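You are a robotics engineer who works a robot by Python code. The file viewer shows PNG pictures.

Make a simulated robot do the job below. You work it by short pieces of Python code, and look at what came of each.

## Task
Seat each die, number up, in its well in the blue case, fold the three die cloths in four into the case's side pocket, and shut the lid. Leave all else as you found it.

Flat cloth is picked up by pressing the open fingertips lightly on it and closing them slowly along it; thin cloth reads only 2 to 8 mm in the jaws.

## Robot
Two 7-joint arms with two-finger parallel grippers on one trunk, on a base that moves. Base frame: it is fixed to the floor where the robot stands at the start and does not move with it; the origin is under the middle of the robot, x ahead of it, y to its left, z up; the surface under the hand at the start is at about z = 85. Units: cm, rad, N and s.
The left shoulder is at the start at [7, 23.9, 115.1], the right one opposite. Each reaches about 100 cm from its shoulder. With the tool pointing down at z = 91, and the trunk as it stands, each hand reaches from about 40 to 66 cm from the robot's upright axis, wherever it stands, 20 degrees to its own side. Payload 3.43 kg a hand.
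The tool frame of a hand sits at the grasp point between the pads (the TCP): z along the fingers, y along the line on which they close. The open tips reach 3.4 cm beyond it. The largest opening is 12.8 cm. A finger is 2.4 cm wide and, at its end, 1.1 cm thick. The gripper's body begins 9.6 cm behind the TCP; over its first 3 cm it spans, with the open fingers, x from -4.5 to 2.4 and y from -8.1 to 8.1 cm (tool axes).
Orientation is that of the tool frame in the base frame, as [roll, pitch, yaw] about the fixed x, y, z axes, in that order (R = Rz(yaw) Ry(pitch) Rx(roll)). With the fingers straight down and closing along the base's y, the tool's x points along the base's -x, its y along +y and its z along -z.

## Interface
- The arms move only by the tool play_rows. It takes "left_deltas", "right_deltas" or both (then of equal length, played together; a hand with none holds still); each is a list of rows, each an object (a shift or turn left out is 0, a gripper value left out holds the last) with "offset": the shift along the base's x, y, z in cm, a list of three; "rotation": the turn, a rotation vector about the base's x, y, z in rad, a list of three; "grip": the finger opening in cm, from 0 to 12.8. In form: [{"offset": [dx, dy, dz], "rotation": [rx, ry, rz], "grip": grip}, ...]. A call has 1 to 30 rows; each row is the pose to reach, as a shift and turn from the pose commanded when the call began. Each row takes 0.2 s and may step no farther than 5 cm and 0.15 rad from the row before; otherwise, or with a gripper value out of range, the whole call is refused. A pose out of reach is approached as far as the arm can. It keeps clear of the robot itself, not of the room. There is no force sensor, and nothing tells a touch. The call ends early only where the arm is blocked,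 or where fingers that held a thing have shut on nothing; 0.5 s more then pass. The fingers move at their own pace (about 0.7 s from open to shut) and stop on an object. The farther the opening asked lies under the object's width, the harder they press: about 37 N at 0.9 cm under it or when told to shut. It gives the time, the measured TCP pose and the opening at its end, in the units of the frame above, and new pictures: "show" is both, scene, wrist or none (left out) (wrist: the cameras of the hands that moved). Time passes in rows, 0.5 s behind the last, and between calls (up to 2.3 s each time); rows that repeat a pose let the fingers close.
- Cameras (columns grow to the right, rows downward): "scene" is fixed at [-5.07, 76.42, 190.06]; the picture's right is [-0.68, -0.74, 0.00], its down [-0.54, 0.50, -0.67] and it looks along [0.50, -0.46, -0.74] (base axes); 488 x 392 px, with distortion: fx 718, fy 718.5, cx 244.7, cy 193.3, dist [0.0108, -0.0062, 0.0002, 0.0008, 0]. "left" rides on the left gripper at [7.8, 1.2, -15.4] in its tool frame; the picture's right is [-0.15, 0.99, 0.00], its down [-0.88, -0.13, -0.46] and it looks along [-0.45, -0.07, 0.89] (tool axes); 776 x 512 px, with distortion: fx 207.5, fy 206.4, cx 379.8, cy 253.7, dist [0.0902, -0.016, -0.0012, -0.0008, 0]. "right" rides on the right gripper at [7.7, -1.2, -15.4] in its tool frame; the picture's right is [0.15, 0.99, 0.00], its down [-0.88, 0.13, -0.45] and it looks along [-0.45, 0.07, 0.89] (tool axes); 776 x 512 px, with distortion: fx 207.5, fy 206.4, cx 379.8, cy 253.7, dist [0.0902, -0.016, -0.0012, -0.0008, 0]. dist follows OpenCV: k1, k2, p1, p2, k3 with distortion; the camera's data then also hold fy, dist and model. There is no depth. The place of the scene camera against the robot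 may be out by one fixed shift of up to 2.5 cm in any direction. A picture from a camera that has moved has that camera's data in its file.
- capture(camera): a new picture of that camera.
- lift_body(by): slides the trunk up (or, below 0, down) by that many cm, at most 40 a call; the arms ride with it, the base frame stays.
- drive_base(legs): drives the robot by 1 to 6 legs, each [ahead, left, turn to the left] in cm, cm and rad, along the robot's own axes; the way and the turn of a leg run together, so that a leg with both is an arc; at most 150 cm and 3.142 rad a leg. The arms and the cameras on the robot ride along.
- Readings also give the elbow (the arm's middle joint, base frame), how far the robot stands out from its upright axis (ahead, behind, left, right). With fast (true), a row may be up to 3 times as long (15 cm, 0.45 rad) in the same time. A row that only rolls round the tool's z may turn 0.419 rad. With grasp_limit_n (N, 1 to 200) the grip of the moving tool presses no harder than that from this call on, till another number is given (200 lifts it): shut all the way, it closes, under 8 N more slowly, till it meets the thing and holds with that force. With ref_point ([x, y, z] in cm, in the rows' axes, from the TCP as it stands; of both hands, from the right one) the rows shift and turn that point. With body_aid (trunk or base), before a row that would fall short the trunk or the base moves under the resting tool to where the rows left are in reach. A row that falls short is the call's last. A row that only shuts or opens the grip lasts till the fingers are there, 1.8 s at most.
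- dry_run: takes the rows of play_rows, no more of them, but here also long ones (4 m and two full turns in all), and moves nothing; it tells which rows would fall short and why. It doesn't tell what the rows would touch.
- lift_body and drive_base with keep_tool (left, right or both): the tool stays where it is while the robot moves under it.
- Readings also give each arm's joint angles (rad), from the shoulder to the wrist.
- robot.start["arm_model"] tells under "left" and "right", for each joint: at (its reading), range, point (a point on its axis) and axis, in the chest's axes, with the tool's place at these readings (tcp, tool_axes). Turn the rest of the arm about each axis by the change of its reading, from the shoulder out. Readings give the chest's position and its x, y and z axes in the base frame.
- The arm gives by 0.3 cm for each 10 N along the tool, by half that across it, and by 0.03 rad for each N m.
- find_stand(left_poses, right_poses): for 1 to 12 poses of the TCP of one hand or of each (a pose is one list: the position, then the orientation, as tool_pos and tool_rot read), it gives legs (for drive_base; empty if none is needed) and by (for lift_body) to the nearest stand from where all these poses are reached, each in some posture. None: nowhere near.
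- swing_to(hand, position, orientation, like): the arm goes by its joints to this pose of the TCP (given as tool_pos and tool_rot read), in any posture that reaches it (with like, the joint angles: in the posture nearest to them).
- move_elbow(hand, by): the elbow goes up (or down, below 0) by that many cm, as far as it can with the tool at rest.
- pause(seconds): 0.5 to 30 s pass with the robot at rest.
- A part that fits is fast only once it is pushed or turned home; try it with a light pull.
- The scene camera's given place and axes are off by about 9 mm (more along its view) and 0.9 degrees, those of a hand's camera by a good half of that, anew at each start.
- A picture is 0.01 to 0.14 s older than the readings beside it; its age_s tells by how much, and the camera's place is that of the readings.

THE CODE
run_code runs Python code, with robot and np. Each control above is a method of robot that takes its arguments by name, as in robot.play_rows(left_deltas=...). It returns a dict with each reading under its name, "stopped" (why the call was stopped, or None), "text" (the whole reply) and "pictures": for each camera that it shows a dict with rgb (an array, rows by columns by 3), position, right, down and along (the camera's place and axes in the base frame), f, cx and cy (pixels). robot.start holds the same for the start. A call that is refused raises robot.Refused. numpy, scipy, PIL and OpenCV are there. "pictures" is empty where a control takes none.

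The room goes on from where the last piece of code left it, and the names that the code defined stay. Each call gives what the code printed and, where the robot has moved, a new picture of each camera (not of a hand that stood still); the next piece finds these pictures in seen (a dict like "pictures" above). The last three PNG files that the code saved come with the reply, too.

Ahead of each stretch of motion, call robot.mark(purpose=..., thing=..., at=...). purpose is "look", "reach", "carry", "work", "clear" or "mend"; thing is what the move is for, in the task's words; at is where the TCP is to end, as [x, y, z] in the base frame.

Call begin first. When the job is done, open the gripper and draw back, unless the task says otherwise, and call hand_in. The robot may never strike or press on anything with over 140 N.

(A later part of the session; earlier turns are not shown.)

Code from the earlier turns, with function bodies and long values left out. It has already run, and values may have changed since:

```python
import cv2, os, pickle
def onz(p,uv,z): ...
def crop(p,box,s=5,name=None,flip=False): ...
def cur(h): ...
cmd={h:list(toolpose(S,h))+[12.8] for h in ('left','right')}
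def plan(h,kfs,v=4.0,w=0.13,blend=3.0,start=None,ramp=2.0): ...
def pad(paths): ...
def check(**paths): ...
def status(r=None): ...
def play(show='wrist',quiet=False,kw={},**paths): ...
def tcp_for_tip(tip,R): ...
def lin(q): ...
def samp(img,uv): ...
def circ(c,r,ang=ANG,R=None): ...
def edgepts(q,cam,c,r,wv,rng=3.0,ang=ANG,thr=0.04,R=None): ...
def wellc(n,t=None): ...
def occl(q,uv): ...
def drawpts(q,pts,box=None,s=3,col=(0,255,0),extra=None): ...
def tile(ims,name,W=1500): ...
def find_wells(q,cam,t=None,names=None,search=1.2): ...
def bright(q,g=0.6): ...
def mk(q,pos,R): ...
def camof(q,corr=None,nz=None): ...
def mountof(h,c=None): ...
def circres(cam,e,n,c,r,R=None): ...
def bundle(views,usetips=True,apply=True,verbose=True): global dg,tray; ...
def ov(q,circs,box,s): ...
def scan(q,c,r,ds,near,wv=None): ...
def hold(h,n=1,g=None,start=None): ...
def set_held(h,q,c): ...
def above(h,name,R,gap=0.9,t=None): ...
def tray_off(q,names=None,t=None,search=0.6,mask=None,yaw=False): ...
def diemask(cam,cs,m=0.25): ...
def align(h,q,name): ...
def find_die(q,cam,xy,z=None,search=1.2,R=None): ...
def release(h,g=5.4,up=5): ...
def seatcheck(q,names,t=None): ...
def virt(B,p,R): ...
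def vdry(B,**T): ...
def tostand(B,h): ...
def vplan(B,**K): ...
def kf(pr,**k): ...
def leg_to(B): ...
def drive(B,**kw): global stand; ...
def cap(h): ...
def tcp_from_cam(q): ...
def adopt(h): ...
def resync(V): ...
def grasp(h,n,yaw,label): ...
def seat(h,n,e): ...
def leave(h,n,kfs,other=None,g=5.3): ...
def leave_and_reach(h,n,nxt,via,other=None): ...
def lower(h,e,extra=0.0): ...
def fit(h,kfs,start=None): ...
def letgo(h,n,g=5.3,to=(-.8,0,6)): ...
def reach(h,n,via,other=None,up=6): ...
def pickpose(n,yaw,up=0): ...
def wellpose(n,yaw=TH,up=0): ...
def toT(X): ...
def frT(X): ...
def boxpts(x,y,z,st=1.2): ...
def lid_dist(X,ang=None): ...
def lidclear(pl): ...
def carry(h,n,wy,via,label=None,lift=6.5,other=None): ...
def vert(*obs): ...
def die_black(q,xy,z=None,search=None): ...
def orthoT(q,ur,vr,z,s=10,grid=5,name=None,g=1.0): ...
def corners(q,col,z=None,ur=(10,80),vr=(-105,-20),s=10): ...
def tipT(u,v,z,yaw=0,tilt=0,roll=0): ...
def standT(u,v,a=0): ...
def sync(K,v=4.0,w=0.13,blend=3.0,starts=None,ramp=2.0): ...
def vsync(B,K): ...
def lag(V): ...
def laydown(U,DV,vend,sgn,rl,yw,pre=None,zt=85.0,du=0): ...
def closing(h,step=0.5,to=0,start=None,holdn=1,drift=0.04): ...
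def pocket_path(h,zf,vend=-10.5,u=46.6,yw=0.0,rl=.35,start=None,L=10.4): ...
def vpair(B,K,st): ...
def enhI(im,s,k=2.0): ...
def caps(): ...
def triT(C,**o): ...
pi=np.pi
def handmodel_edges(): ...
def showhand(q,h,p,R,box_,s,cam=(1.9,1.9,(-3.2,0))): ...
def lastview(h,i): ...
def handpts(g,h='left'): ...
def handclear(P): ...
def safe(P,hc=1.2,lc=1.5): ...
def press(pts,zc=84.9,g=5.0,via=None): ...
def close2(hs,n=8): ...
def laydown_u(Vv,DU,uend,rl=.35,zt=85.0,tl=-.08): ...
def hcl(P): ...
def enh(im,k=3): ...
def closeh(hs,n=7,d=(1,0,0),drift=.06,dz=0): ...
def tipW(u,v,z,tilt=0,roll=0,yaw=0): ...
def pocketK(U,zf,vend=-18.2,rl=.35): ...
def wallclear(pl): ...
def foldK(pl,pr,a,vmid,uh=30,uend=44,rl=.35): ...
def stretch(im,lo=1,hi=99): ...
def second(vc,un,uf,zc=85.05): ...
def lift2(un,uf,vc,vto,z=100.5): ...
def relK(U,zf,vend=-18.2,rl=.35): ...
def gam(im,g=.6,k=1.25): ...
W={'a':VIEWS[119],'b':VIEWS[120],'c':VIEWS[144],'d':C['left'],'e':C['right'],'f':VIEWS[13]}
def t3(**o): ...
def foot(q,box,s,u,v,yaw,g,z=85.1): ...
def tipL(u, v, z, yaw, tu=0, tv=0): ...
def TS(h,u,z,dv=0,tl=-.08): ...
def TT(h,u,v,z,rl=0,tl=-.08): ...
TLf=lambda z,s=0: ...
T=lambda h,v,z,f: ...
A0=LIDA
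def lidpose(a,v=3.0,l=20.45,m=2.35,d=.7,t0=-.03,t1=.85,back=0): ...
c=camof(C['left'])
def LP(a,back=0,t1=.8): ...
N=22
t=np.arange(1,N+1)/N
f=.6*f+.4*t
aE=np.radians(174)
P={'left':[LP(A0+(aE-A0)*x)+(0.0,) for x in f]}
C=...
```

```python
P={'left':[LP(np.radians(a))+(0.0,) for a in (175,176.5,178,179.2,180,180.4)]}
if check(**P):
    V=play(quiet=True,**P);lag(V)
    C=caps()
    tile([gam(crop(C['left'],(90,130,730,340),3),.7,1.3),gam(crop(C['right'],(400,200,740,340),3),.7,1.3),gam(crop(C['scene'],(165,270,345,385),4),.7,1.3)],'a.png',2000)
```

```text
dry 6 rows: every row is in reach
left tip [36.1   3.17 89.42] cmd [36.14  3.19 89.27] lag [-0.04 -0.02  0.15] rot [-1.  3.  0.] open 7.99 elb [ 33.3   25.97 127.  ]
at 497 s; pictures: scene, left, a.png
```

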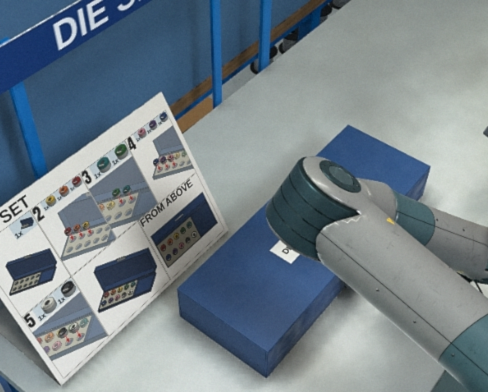

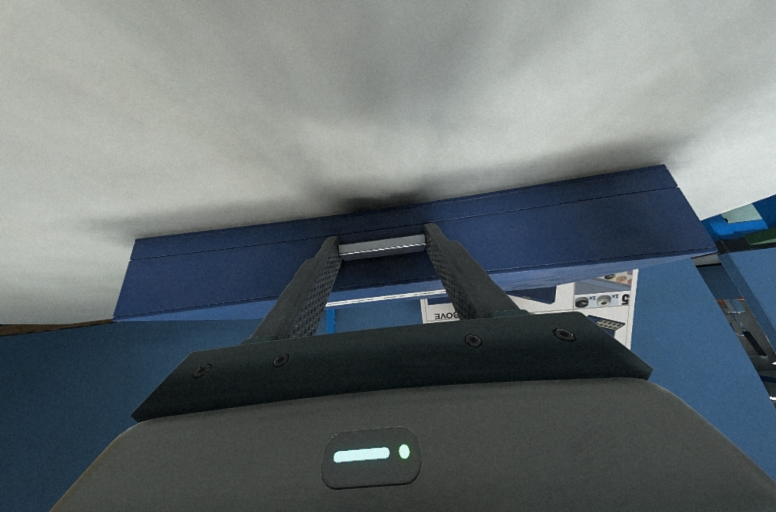

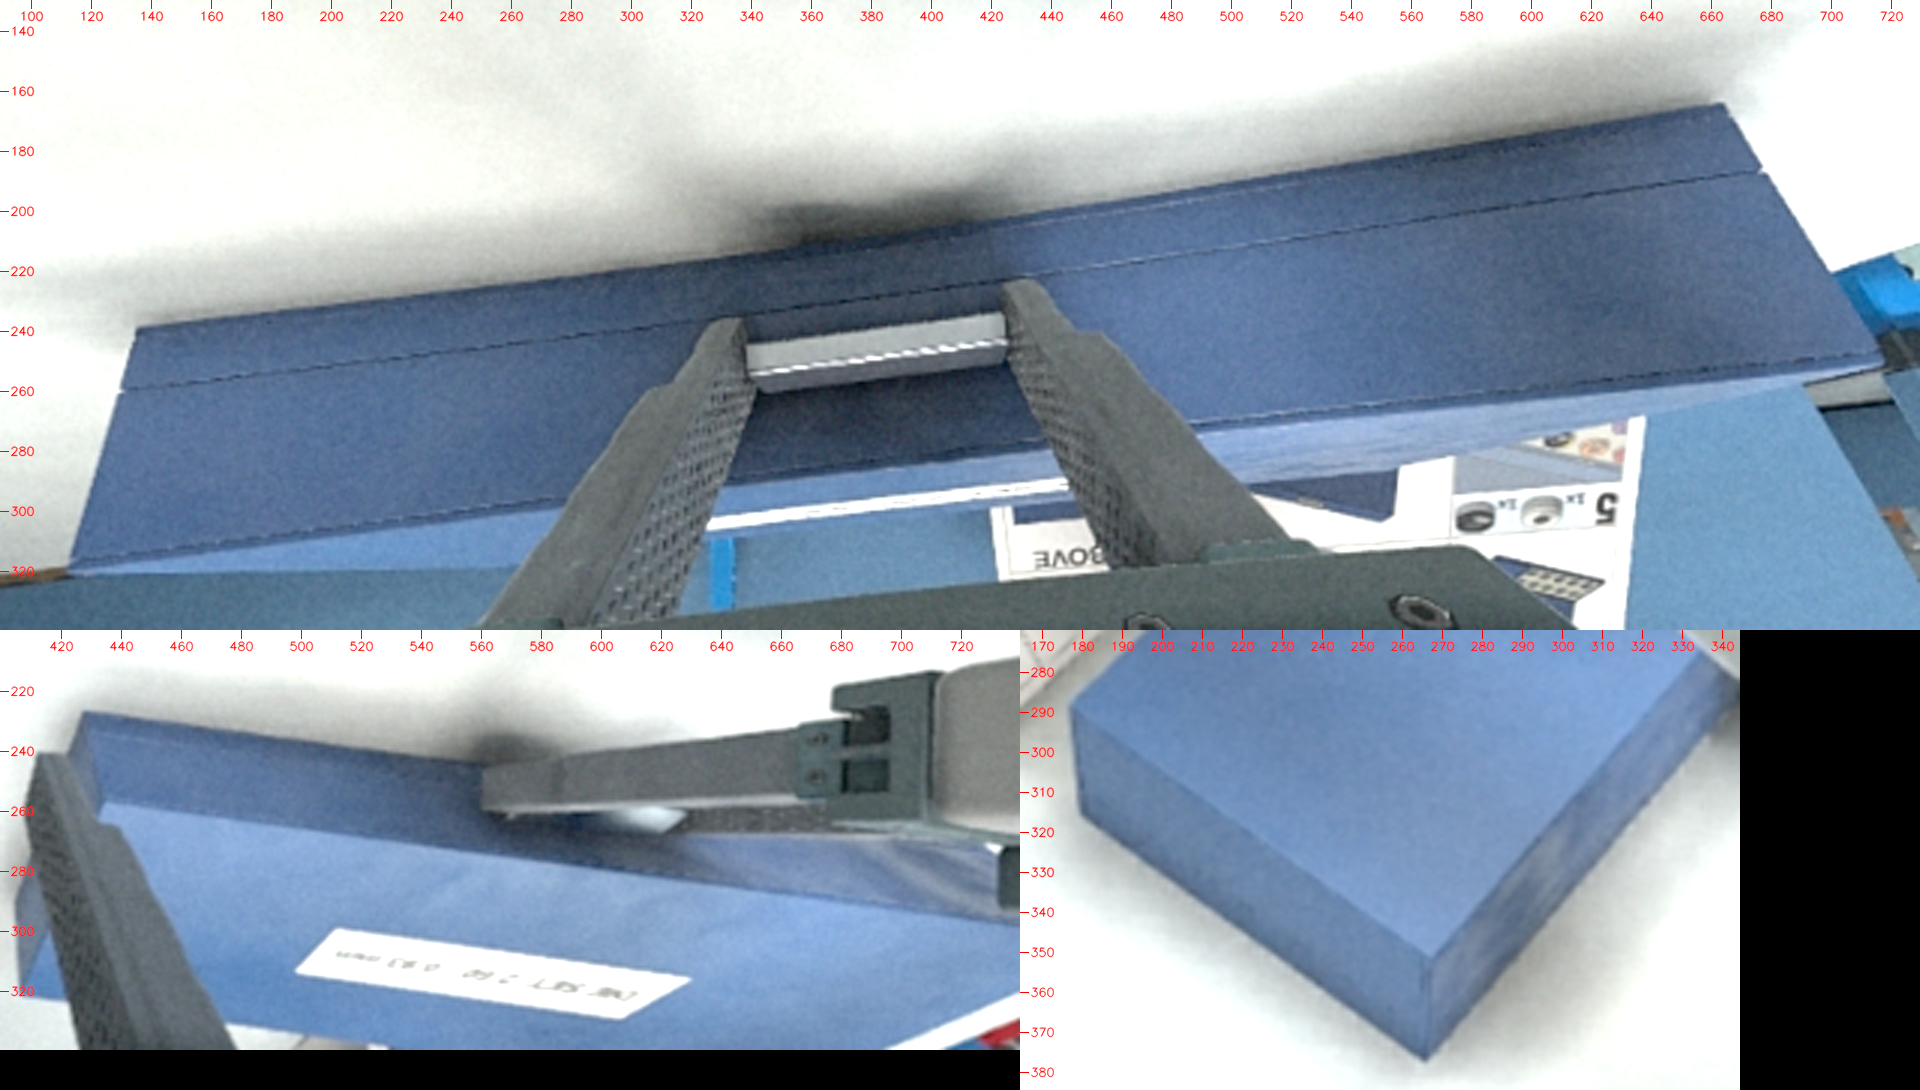

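```python
p,R,_=cmd['left']
P1=[(p+[0,0,.12],R,10.5)]
P={'left':P1+plan('left',[kf(LP(pi,back=3.5),v=1.5,b=1.5),kf(tipT(31,8,97,0,.5),v=2.5),kf(tipT(30,20,102,0,.25),v=3)],start=P1[0])}
robot.mark(purpose='clear',thing='lid',at=list(P['left'][-1][0]))
if hcl({'right':[tuple(cmd['right'])],**P}).min()>3 and check(**P):
    V=play(quiet=True,**P);lag(V)
    C=caps()
    tile([gam(C['left']['rgb'],.8,1.1),gam(C['right']['rgb'],.8,1.1),cv2.resize(C['scene']['rgb'],None,fx=2,fy=2,interpolation=cv2.INTER_CUBIC)],'a.png',1600)
```

```text
dry 13 rows: every row is in reach
left tip [ 29.96  19.99 102.02] cmd [ 30.  20. 102.] lag [-0.04 -0.01  0.02] rot [-3.  1.  2.] open 10.49 elb [ 19.39  53.26 134.1 ]
at 500 s; pictures: scene, left, a.png
```

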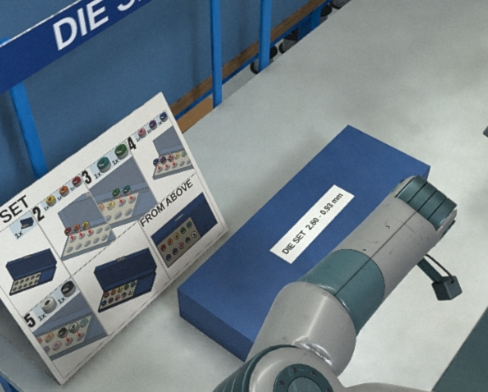

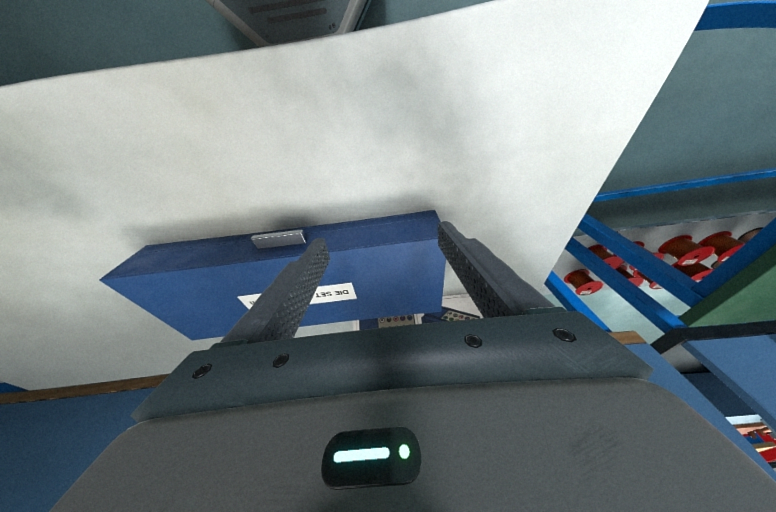

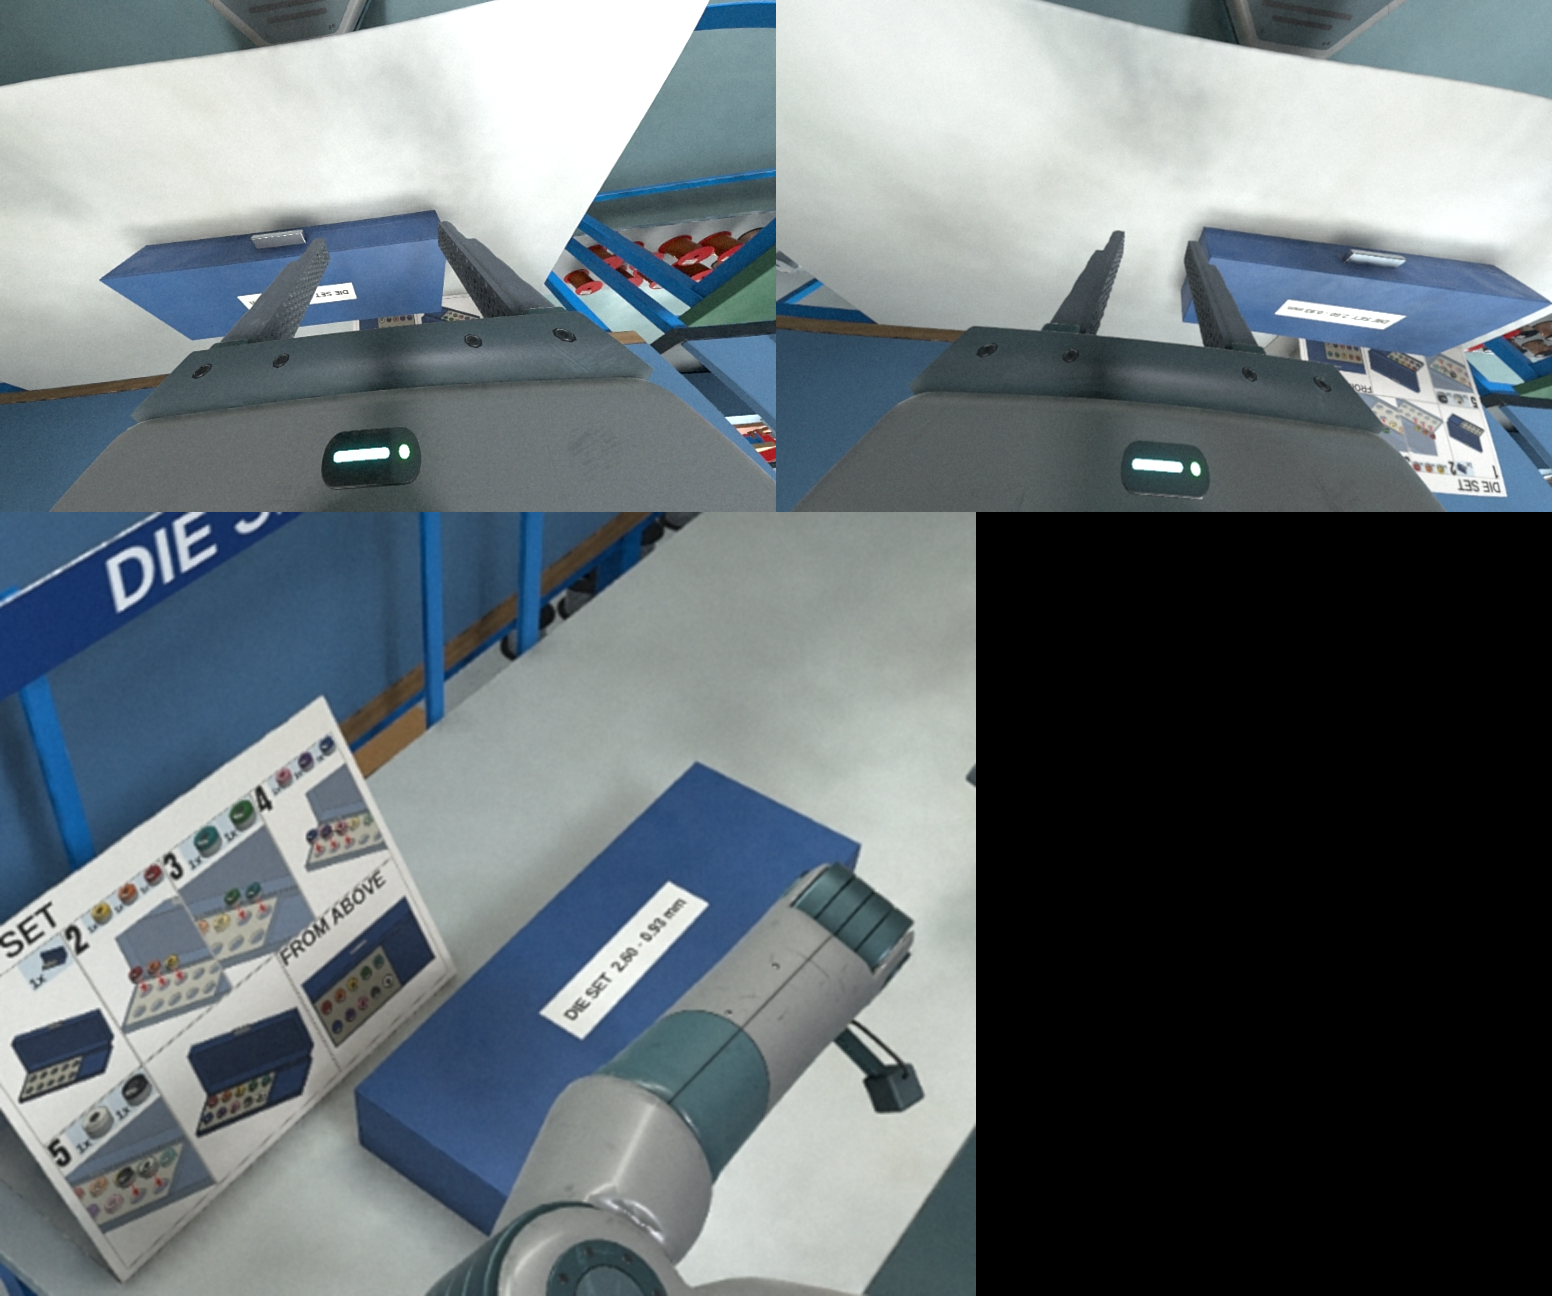

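Request:
hand_in()

```text
Handed in.
```

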